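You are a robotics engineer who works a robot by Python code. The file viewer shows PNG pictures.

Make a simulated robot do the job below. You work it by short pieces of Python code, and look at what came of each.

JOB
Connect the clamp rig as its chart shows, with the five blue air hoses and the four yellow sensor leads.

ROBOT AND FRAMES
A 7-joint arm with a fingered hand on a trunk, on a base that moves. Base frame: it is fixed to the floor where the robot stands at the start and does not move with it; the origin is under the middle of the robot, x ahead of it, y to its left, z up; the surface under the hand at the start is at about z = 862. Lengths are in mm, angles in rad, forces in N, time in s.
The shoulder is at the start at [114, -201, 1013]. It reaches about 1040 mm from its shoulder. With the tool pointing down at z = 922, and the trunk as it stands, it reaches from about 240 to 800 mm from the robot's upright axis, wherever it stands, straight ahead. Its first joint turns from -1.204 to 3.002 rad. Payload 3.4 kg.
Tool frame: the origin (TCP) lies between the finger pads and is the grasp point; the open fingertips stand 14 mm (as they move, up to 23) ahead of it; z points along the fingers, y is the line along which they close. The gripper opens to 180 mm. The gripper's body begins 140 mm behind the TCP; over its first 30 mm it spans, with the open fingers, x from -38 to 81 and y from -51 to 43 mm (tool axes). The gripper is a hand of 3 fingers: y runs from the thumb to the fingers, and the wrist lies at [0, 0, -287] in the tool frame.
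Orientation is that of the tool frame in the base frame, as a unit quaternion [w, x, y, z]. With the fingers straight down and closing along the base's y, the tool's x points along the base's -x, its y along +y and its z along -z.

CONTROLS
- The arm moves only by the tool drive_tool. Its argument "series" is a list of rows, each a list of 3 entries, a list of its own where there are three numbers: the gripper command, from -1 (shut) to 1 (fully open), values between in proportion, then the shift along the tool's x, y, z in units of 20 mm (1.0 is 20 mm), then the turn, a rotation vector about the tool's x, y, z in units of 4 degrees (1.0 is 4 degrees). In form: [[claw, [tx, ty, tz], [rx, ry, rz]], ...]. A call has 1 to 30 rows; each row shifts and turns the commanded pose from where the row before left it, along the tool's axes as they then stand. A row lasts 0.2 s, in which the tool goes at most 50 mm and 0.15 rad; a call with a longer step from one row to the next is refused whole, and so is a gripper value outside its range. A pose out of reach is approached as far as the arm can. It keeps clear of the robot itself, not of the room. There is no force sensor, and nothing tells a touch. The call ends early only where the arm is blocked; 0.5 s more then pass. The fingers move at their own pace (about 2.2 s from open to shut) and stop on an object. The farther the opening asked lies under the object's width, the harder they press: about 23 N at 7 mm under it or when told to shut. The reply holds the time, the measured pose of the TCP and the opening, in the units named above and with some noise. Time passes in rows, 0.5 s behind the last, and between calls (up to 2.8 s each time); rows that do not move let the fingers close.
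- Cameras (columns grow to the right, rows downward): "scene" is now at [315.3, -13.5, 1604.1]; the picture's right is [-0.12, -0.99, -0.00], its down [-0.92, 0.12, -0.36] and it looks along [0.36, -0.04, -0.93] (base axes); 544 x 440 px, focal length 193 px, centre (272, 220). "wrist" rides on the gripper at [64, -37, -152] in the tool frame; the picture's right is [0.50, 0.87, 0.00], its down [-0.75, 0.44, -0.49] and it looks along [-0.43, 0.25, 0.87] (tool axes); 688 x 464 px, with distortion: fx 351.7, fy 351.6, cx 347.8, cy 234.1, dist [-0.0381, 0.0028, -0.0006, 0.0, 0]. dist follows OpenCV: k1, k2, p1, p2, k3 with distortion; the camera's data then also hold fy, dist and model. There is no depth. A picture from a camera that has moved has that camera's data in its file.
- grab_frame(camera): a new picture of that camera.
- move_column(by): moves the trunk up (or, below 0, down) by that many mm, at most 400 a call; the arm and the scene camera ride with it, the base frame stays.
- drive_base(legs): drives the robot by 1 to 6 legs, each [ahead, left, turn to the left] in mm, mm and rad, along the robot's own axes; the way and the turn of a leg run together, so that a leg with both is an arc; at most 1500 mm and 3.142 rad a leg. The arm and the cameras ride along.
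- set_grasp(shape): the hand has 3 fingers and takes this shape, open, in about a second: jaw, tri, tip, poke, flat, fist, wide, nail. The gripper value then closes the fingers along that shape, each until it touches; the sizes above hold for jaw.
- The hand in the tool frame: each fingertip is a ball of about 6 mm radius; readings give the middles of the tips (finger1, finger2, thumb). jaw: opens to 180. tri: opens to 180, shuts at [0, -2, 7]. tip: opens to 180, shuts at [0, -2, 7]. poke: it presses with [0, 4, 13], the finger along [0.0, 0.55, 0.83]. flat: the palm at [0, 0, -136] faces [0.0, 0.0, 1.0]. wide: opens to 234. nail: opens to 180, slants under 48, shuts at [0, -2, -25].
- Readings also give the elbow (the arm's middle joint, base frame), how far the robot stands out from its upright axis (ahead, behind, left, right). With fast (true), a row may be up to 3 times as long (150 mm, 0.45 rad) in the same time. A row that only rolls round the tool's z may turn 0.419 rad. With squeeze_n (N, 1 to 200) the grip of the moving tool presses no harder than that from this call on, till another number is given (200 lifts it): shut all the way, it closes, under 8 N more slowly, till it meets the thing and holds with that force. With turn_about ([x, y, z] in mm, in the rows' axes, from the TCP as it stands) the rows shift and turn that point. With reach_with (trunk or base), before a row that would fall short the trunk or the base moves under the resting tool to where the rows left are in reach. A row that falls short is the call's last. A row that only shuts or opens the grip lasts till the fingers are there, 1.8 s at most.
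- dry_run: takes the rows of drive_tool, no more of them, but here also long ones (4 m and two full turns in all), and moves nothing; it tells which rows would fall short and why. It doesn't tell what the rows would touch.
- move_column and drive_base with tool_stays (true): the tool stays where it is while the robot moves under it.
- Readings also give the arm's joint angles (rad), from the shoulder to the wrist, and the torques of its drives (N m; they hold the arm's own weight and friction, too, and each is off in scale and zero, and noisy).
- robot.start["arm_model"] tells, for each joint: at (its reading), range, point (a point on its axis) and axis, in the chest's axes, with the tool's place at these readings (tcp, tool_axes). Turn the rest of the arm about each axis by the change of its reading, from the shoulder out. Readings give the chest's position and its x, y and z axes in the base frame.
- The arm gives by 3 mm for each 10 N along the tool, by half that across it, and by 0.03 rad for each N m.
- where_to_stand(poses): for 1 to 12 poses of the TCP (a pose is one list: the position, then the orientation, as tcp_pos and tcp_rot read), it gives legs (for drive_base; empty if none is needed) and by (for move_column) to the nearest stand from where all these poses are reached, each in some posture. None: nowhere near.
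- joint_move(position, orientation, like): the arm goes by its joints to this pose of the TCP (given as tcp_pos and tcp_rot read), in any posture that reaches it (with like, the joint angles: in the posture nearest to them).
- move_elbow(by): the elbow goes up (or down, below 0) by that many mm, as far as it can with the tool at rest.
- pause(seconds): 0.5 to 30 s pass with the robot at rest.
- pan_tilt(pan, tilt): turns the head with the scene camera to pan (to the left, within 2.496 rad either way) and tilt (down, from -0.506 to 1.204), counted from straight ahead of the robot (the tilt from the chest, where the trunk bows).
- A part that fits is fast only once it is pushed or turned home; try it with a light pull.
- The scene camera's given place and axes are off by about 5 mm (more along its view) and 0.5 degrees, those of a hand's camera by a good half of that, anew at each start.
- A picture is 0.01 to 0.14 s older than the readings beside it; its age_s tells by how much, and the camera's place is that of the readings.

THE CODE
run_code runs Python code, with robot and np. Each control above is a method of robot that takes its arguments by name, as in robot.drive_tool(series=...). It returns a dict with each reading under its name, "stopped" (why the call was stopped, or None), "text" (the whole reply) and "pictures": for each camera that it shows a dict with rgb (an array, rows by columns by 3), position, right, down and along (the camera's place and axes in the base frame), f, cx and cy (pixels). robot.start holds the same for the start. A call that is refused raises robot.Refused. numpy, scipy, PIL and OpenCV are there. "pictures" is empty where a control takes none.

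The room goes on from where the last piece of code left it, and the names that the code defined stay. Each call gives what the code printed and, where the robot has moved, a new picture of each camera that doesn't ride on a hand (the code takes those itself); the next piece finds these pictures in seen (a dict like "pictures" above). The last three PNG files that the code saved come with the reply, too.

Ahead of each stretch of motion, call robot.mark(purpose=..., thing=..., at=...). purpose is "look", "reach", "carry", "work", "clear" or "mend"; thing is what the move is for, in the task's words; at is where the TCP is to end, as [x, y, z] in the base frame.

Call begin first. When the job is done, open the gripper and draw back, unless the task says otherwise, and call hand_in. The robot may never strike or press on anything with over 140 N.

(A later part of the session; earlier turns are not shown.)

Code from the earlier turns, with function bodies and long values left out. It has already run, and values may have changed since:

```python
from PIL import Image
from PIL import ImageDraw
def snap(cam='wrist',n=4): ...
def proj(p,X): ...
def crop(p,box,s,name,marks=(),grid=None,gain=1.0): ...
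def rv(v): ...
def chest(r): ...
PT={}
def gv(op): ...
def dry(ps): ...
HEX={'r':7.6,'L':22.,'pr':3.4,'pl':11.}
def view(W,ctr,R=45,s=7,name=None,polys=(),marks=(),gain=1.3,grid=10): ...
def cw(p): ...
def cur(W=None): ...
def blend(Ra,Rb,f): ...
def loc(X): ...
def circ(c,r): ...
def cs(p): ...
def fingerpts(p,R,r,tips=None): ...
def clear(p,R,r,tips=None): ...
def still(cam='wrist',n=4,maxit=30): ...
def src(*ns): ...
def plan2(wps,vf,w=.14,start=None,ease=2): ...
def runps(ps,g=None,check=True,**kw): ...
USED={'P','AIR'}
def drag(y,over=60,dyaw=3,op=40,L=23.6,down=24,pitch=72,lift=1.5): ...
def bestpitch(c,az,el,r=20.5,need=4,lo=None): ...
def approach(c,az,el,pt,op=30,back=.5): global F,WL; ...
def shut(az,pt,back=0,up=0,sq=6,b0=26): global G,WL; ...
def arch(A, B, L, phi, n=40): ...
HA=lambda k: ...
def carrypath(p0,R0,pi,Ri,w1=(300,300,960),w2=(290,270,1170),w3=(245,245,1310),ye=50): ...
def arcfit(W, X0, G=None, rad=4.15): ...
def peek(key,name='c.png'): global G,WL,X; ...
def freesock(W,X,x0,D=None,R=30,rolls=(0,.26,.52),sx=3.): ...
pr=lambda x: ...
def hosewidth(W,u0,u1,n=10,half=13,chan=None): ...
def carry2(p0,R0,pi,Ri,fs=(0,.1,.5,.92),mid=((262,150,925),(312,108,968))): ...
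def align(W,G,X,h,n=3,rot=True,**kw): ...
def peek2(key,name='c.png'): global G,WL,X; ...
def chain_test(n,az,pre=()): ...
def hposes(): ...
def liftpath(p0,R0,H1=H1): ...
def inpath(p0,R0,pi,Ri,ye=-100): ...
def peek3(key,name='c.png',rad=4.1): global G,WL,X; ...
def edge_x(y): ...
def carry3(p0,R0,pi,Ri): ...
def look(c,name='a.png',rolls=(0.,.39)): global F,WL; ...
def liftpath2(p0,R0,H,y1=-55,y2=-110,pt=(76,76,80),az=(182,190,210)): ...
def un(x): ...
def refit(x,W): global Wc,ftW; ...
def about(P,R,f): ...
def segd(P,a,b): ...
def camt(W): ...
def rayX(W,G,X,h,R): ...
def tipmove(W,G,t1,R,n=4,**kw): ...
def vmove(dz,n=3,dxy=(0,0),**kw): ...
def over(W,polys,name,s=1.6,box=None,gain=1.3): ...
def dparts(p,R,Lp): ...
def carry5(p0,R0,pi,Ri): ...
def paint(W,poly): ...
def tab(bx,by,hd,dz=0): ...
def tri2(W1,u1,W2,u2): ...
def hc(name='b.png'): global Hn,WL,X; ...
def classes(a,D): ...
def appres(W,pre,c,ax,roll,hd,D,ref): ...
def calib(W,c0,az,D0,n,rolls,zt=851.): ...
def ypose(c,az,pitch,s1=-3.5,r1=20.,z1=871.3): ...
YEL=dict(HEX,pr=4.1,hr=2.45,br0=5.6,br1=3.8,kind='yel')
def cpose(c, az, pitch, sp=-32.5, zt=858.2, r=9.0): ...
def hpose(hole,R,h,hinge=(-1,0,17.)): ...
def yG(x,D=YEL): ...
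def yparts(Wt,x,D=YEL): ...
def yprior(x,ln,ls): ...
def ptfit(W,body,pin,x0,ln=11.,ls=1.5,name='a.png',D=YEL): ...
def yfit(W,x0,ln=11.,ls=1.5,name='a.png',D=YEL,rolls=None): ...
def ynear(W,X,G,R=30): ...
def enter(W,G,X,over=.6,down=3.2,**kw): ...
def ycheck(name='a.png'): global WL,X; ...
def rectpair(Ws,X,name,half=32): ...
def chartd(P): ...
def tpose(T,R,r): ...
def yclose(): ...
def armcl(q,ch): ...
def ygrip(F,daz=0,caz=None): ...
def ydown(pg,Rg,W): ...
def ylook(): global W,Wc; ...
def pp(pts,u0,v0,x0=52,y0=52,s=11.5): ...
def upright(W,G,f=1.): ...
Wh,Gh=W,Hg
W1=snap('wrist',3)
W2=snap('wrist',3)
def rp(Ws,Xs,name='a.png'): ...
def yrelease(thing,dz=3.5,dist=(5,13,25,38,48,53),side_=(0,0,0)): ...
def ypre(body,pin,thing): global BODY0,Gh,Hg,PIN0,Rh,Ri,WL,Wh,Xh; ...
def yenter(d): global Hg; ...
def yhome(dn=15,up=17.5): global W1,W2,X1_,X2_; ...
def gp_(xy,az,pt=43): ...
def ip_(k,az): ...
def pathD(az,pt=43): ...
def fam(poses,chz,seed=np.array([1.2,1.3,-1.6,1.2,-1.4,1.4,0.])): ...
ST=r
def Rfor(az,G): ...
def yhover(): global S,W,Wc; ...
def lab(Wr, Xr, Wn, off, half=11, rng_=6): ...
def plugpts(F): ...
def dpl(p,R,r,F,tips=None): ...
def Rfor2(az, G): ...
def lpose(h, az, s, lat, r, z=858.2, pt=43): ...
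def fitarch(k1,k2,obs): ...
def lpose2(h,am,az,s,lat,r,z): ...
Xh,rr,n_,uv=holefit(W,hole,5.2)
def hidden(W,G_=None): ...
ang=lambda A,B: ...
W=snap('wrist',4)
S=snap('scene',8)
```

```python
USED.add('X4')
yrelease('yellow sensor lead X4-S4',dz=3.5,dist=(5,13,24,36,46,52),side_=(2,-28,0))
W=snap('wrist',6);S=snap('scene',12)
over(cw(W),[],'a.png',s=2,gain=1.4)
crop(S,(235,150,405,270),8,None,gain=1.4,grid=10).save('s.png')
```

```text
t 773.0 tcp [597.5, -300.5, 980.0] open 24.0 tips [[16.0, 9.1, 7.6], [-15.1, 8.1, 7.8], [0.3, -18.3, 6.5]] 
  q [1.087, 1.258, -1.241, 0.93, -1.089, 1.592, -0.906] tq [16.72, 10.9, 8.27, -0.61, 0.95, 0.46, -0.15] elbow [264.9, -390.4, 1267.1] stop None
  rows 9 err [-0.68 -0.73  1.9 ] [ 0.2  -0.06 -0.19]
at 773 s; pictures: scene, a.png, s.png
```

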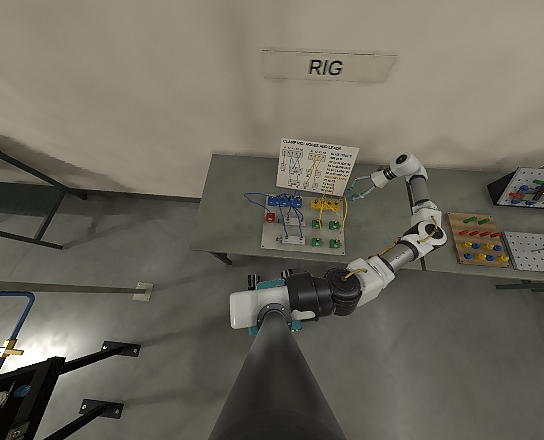

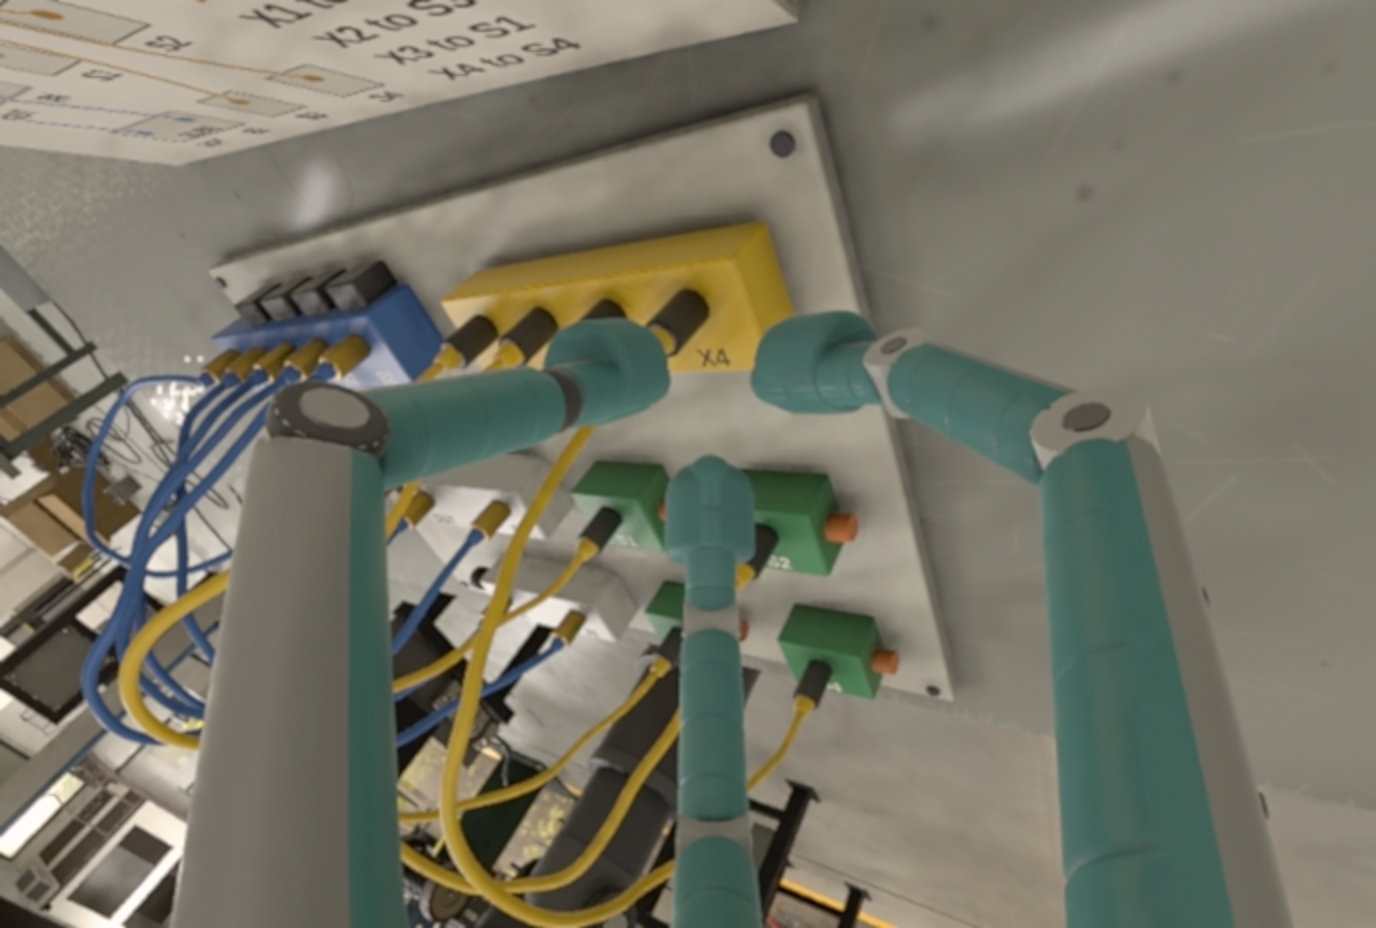

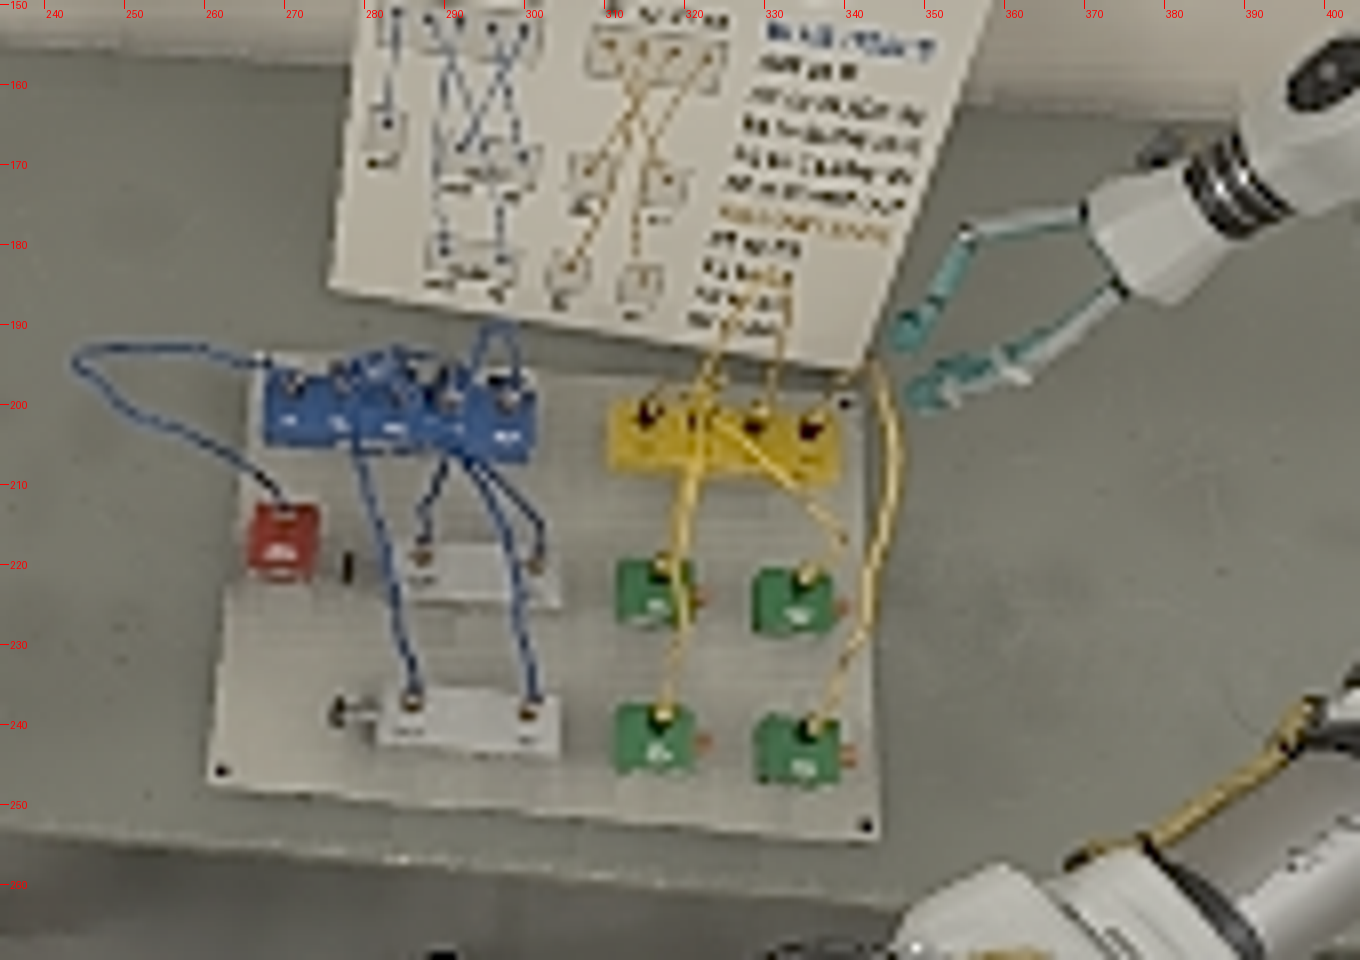

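```python
p,R=cur(W);Wc=cw(W);print(Wc['position'],Wc['along'],HEX,YEL,list(PT))
def camAt(p_,R_):
    d=dict(Wc);M=R_@R.T
    d['position']=p_+M@(np.array(Wc['position'])-p)
    for k in('right','down','along'): d[k]=M@np.array(Wc[k])
    return d
keys=['AIR','P','A1','B1','A2','B2','SIN','SOUT','CIN','COUT','X1','X2','X3','X4','S1','S2','S3','S4']
ch=chest(ST)
for pe,yaw in (([520,-420,1000],-15),([500,-420,990],-22),([540,-430,1010],-10)):
    Re=rv([0,0,np.radians(yaw)])@R;pe=np.array(pe,float)
    ps=plan2([(p+[-8,-55,6],blend(R,Re,.2)),(pe,Re)],lambda p,f:22,w=.1,start=(p,R))
    C=camAt(pe,Re);uv=proj(C,np.array([loc(PT[k]) for k in keys]));print(pe,yaw,len(ps),dry(ps)[:30],clear(pe,Re,96),C['position'].round(0));print(uv.round(0).astype(int).tolist())
```

```text
[ 679.44 -403.86 1090.83] [-0.51  0.62 -0.59] {'r': np.float64(7.715347725182564), 'L': np.float64(23.58386442785864), 'pr': 3.6, 'pl': 11.7, 'br0': np.float64(5.711559261458599), 'br1': np.float64(4.037533073456525), 'bl': np.float64(8.066825823379487), 'hr': np.float64(3.0844310324226325), 'n': 8, 'ch': 1.0} {'r': np.float64(7.715347725182564), 'L': np.float64(23.58386442785864), 'pr': 4.45, 'pl': 11.7, 'br0': 5.6, 'br1': 3.8, 'bl': np.float64(8.066825823379487), 'hr': 2.45, 'n': 8, 'ch': 1.0, 'kind': 'yel'} ['A1', 'A2', 'AIR', 'B1', 'B2', 'CIN', 'COUT', 'P', 'S1', 'S2', 'S3', 'S4', 'SIN', 'SOUT', 'X1', 'X2', 'X3', 'X4', 'f1', 'f2', 'f3', 'f4', 'f5', 'n1', 'n2', 'n3', 'n4', 'n5', 'scFL', 'scNL', 'scNR', 'stA', 'stB', 'stC', 'stD']
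[ 520. -420. 1000.] -15 10 every row is in reach
fingerti {} [ 572. -541. 1110.]
[[177, 260], [133, 214], [139, 209], [146, 205], [154, 199], [162, 193], [275, 302], [251, 302], [229, 254], [207, 259], [192, 172], [206, 163], [221, 152], [239, 139], [262, 245], [308, 234], [311, 299], [360, 298]]
[ 500. -420.  990.] -22 11 every row is in reach
fingerti {} [ 537. -546. 1100.]
[[194, 282], [149, 239], [154, 234], [159, 228], [165, 222], [171, 215], [289, 317], [267, 319], [239, 271], [221, 278], [194, 190], [205, 179], [217, 166], [231, 150], [268, 258], [309, 242], [322, 311], [370, 306]]
[ 540. -430. 1010.] -10 10 every row is in reach
fingerti {} [ 602. -546. 1120.]
[[167, 246], [124, 198], [131, 194], [140, 190], [149, 186], [159, 181], [265, 292], [240, 290], [223, 244], [199, 247], [193, 164], [208, 157], [226, 149], [246, 139], [258, 238], [306, 232], [301, 291], [351, 294]]
at 773 s; pictures: scene
```

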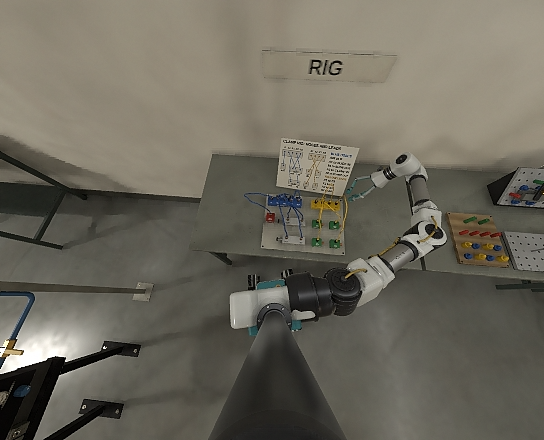

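```python
H=np.array([loc(PT[k]) for k in keys]);best=[]
for x in (480,520,560,600):
  for y in (-410,-440):
    for z in (990,1030):
      for yaw in (-20,-10,0,10,20):
        for tilt in (0,10,20):
            Re=rv([0,0,np.radians(yaw)])@rv([np.radians(tilt),0,0])@R;pe=np.array([x,y,z],float);C=camAt(pe,Re);o=np.array(C['position'])
            P=fingerpts(pe,Re,96)[:108];U=(H+[0,0,10]-o);U/=np.linalg.norm(U,axis=1)[:,None];V=P[:,:3]-o
            d=(np.linalg.norm(np.cross(V[None],U[:,None]),axis=2)-P[None,:,3]).min(1)
            uv=proj(C,H);m=min(uv.min(),(np.array([688,464])-uv).min())
            if d.min()>6 and m>25: best.append((np.linalg.norm(pe-p)/22+ang(Re,R)/5.7,x,y,z,yaw,tilt,d.min(),m,*o))
best.sort()
for b in best[:12]: print(np.round(b,0))
```

```text
[   5.  600. -410. 1030.    0.    0.    9.  122.  681. -513. 1140.]
[   7.  600. -440. 1030.    0.    0.    8.  115.  681. -543. 1140.]
[   7.  600. -410.  990.  -10.    0.    8.  129.  662. -526. 1100.]
[   7.  600. -410.  990.    0.   10.   11.  149.  681. -531. 1080.]
[   7.  560. -410.  990.  -10.    0.    7.  127.  622. -526. 1100.]
[   7.  600. -410. 1030.  -10.    0.   13.  153.  662. -526. 1140.]
[   7.  600. -410. 1030.    0.   10.    7.  129.  681. -531. 1120.]
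[   7.  600. -410.  990.  -10.   10.   14.  143.  659. -543. 1080.]
[   7.  560. -410. 1030.  -10.    0.   12.  139.  622. -526. 1140.]
[   8.  560. -410.  990.  -10.   10.   19.  141.  619. -543. 1080.]
[   8.  600. -410. 1030.  -10.   10.   24.  153.  659. -543. 1120.]
[   8.  600. -440.  990.    0.   10.   12.  148.  681. -561. 1080.]
at 773 s; pictures: none, as the robot has not moved
```

```python
Re=rv([0,0,np.radians(-10)])@rv([np.radians(8),0,0])@R;pe=np.array([568,-425,1010.])
ps=plan2([(p+[-6,-58,6],blend(R,Re,.3)),(pe,Re)],lambda p,f:18,w=.1,start=(p,R));n=len(ps)-1
gs=[gv(24+156*np.clip((i-1)/(n-3),0,1)) for i in range(n)]
print([clear(a,Ra,((g+1)*90+12)/2) for (a,Ra),g in zip(ps[1:],gs)])
robot.mark(purpose='clear',thing='clamp rig',at=pe.tolist())
runps(ps,gs,squeeze_n=200)
still('wrist');W=snap('wrist',16);Wc=cw(W);S=snap('scene',16)
over(Wc,[],'a.png',s=2,gain=1.4)
crop(W,(130,120,420,370),5,None,gain=1.4,grid=20).save('b.png')
crop(S,(235,125,405,270),7,None,gain=1.4,grid=10).save('s.png')
```

```text
[{}, {}, {}, {}, {}, {}, {}, {}, {}, {}]
t 776.2 tcp [568.2, -424.7, 1012.5] open 177.6 tips [[83.9, 48.8, 7.6], [-84.5, 48.7, 7.2], [-0.1, -95.8, 6.5]] 
  q [1.093, 1.237, -1.21, 0.424, -0.998, 1.827, -1.166] tq [13.81, 12.79, 5.44, -0.7, 1.09, 0.43, -0.11] elbow [274.7, -387.8, 1267.6] stop None
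  rows 10 err [0.2 0.3 2.5] [-0.13  0.05  0.16]
at 776 s; pictures: scene, a.png, b.png, s.png
```

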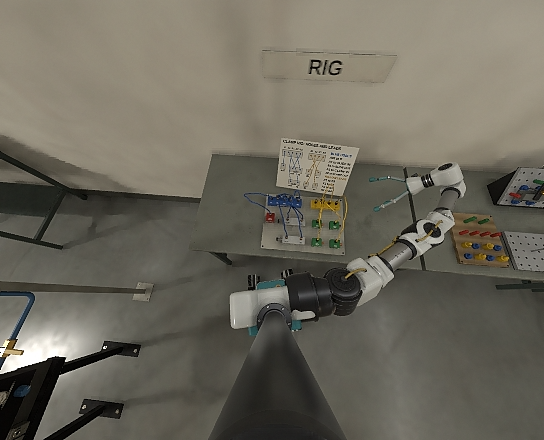

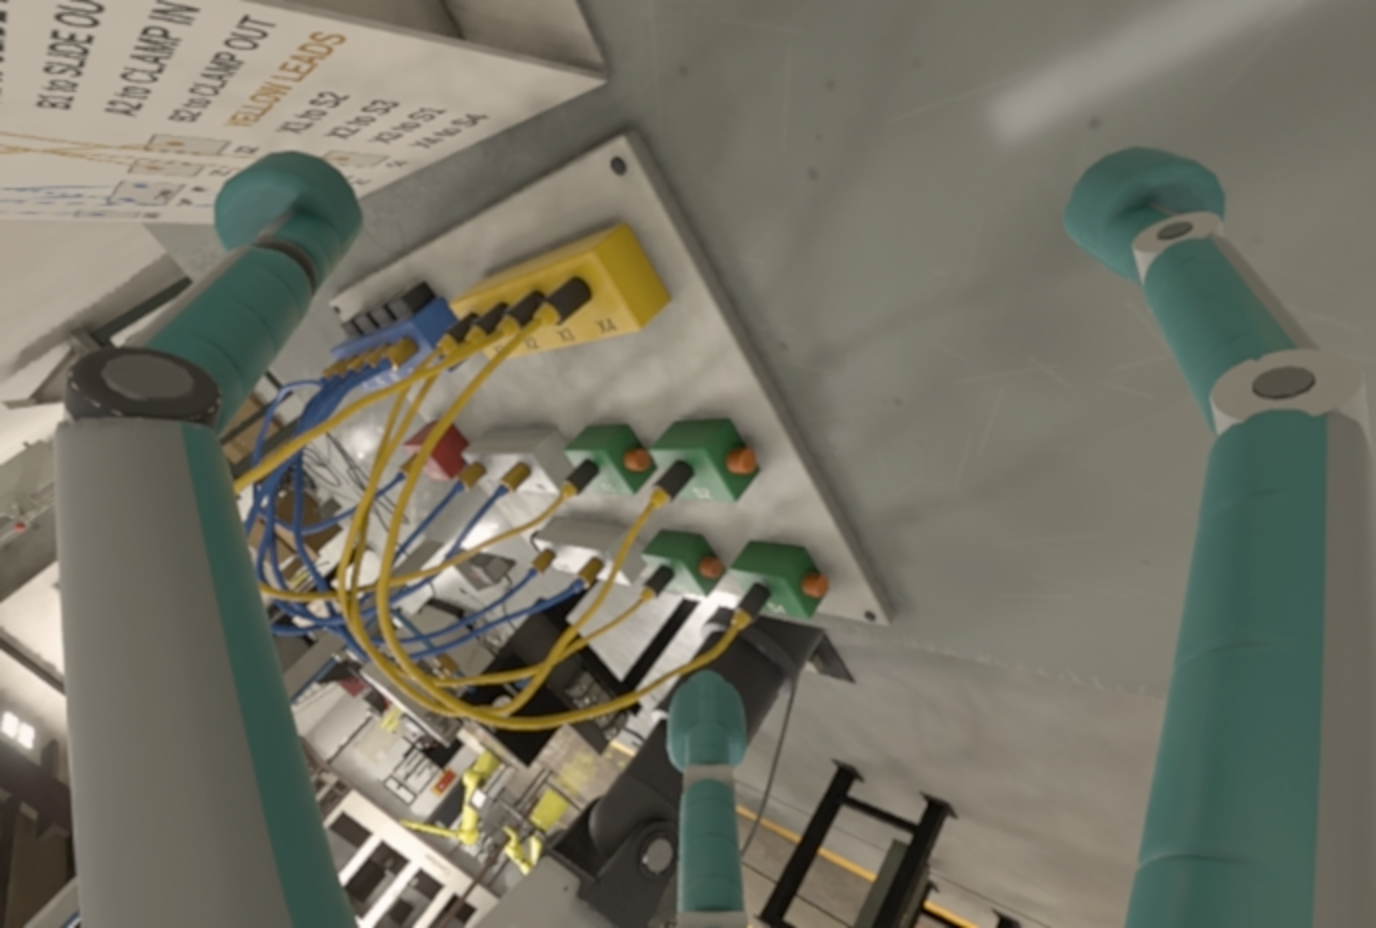

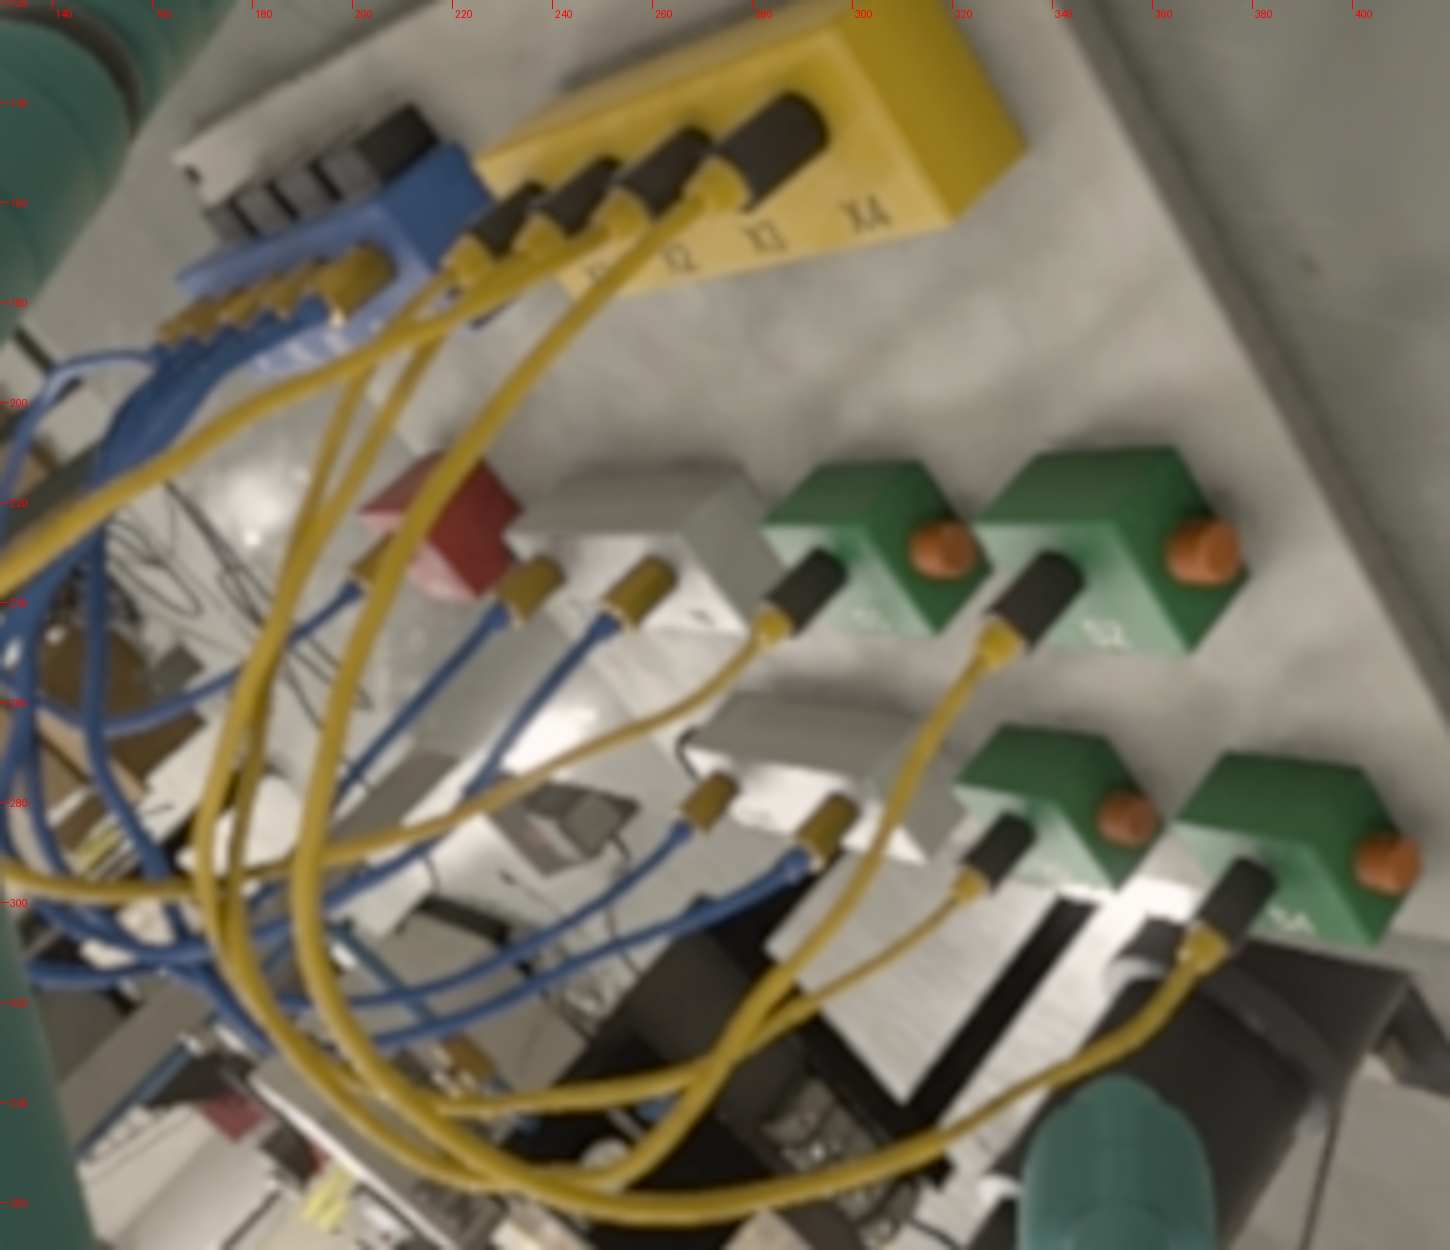

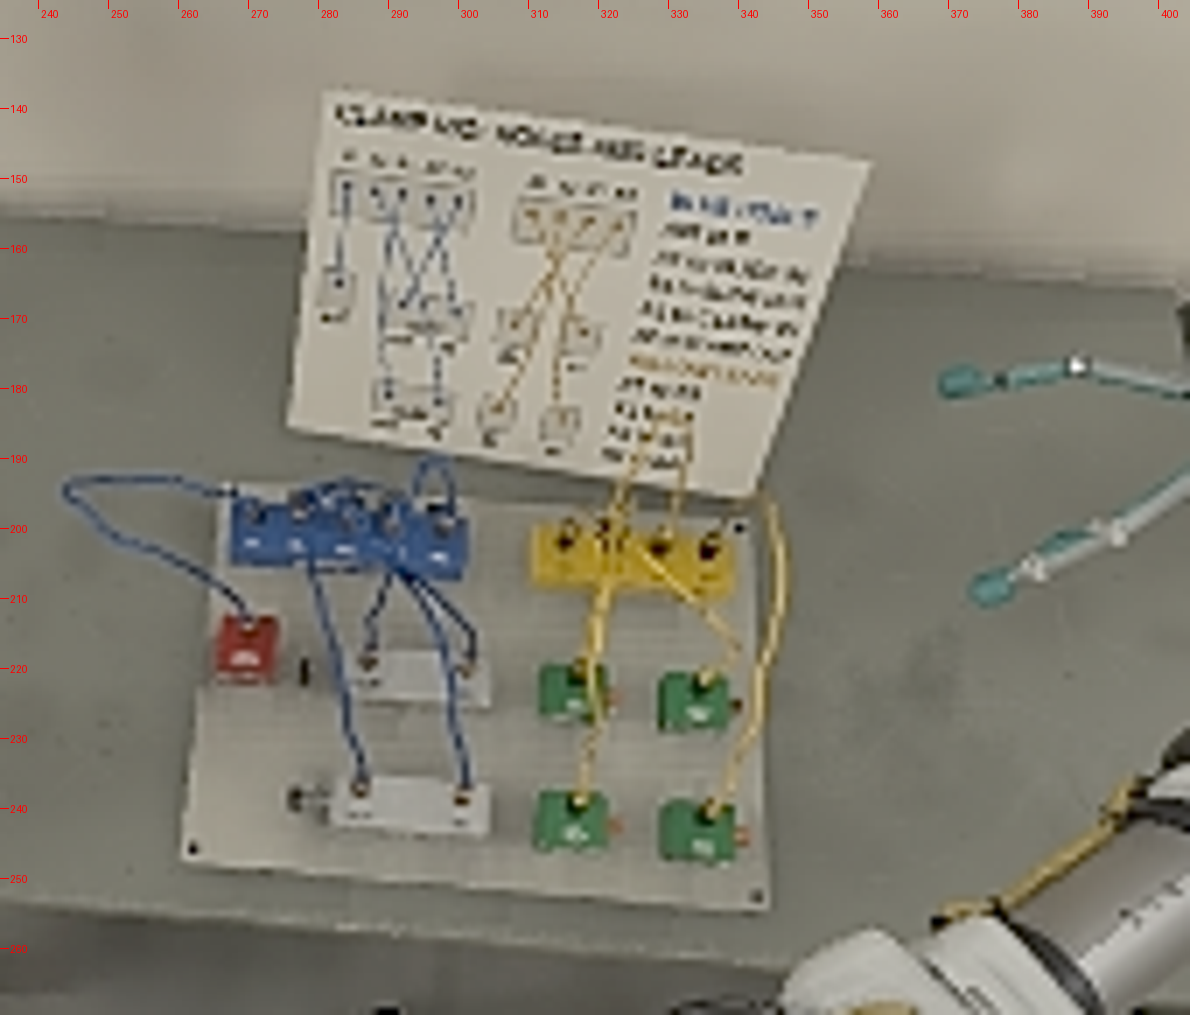

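```python
ims=[]
for k in keys:
    h=loc(PT[k]);pol=[(circ(h,7.5),'red'),(circ(h+[0,0,23.6],7.5),'cyan')]
    im=view(Wc,h+[0,0,12],17,8,None,polys=pol,gain=1.5,grid=100);ImageDraw.Draw(im).text((4,255),k,fill='white');ims.append(im)
M=Image.new('RGB',(272*6,272*3))
for i,im in enumerate(ims): M.paste(im,(272*(i%6),272*(i//6)))
M.save('a.png')
Sc=cs(S);ims=[]
for k in ['AIR']:
    h=loc(PT[k]);view(Sc,h,10,30,'b.png',polys=[(circ(h,7.5),'red'),(circ(h+[0,0,31.6],4),'cyan')],gain=1.5)
```

```text
at 776 s; pictures: a.png, b.png
```

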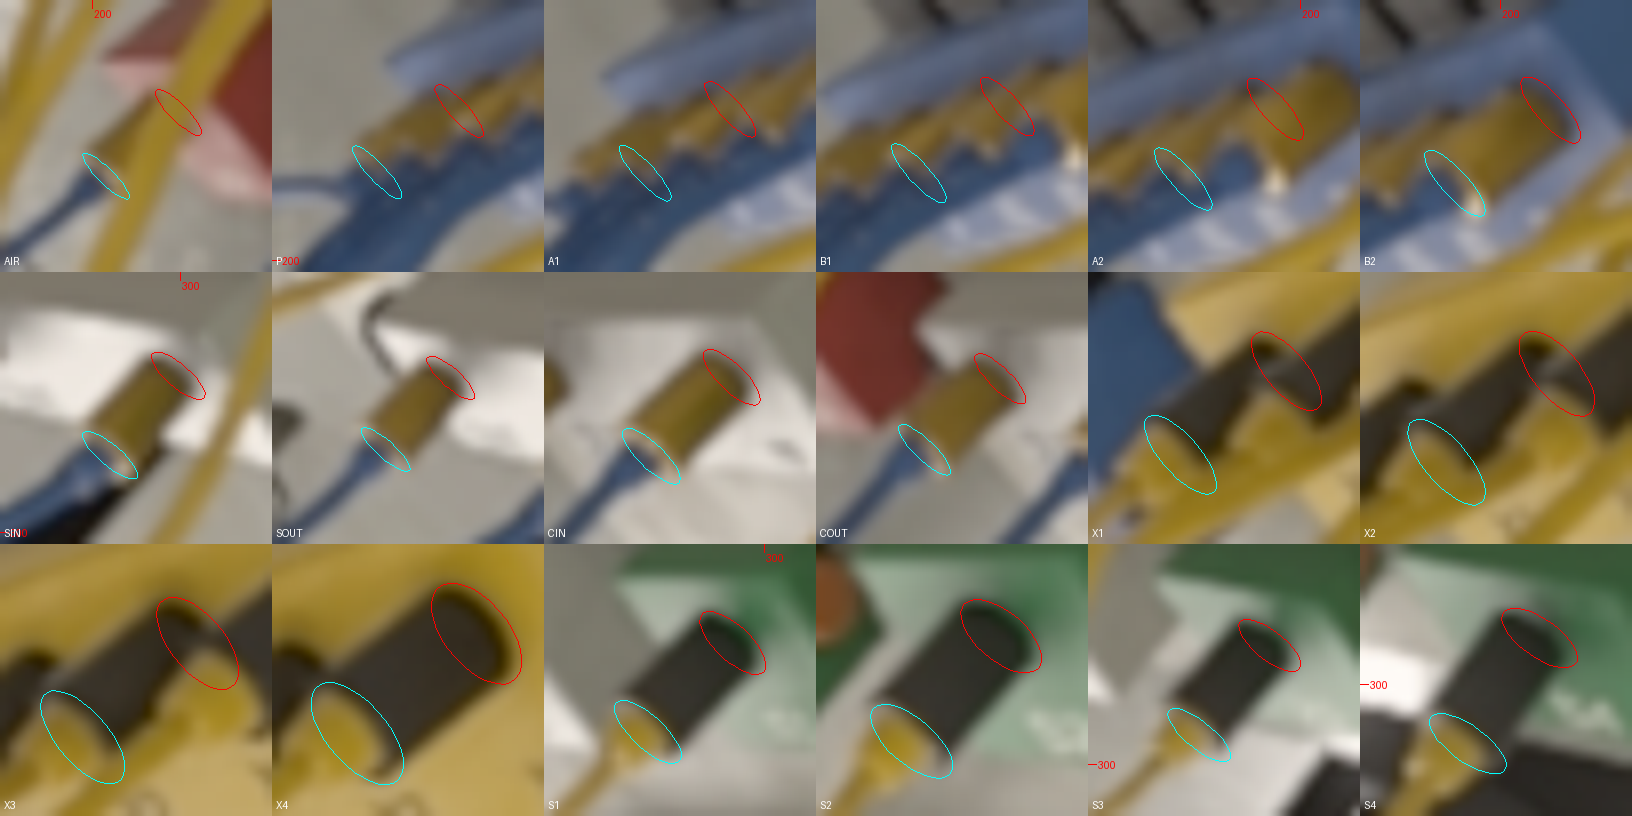

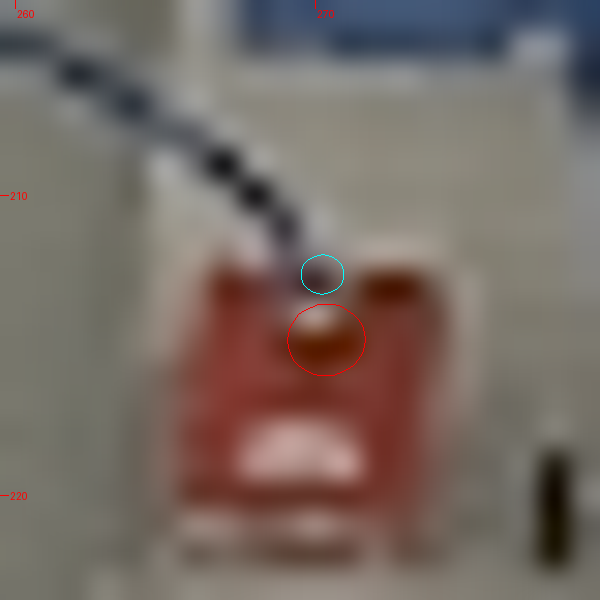

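Request:
hand_in()

```text
Handed in.
```

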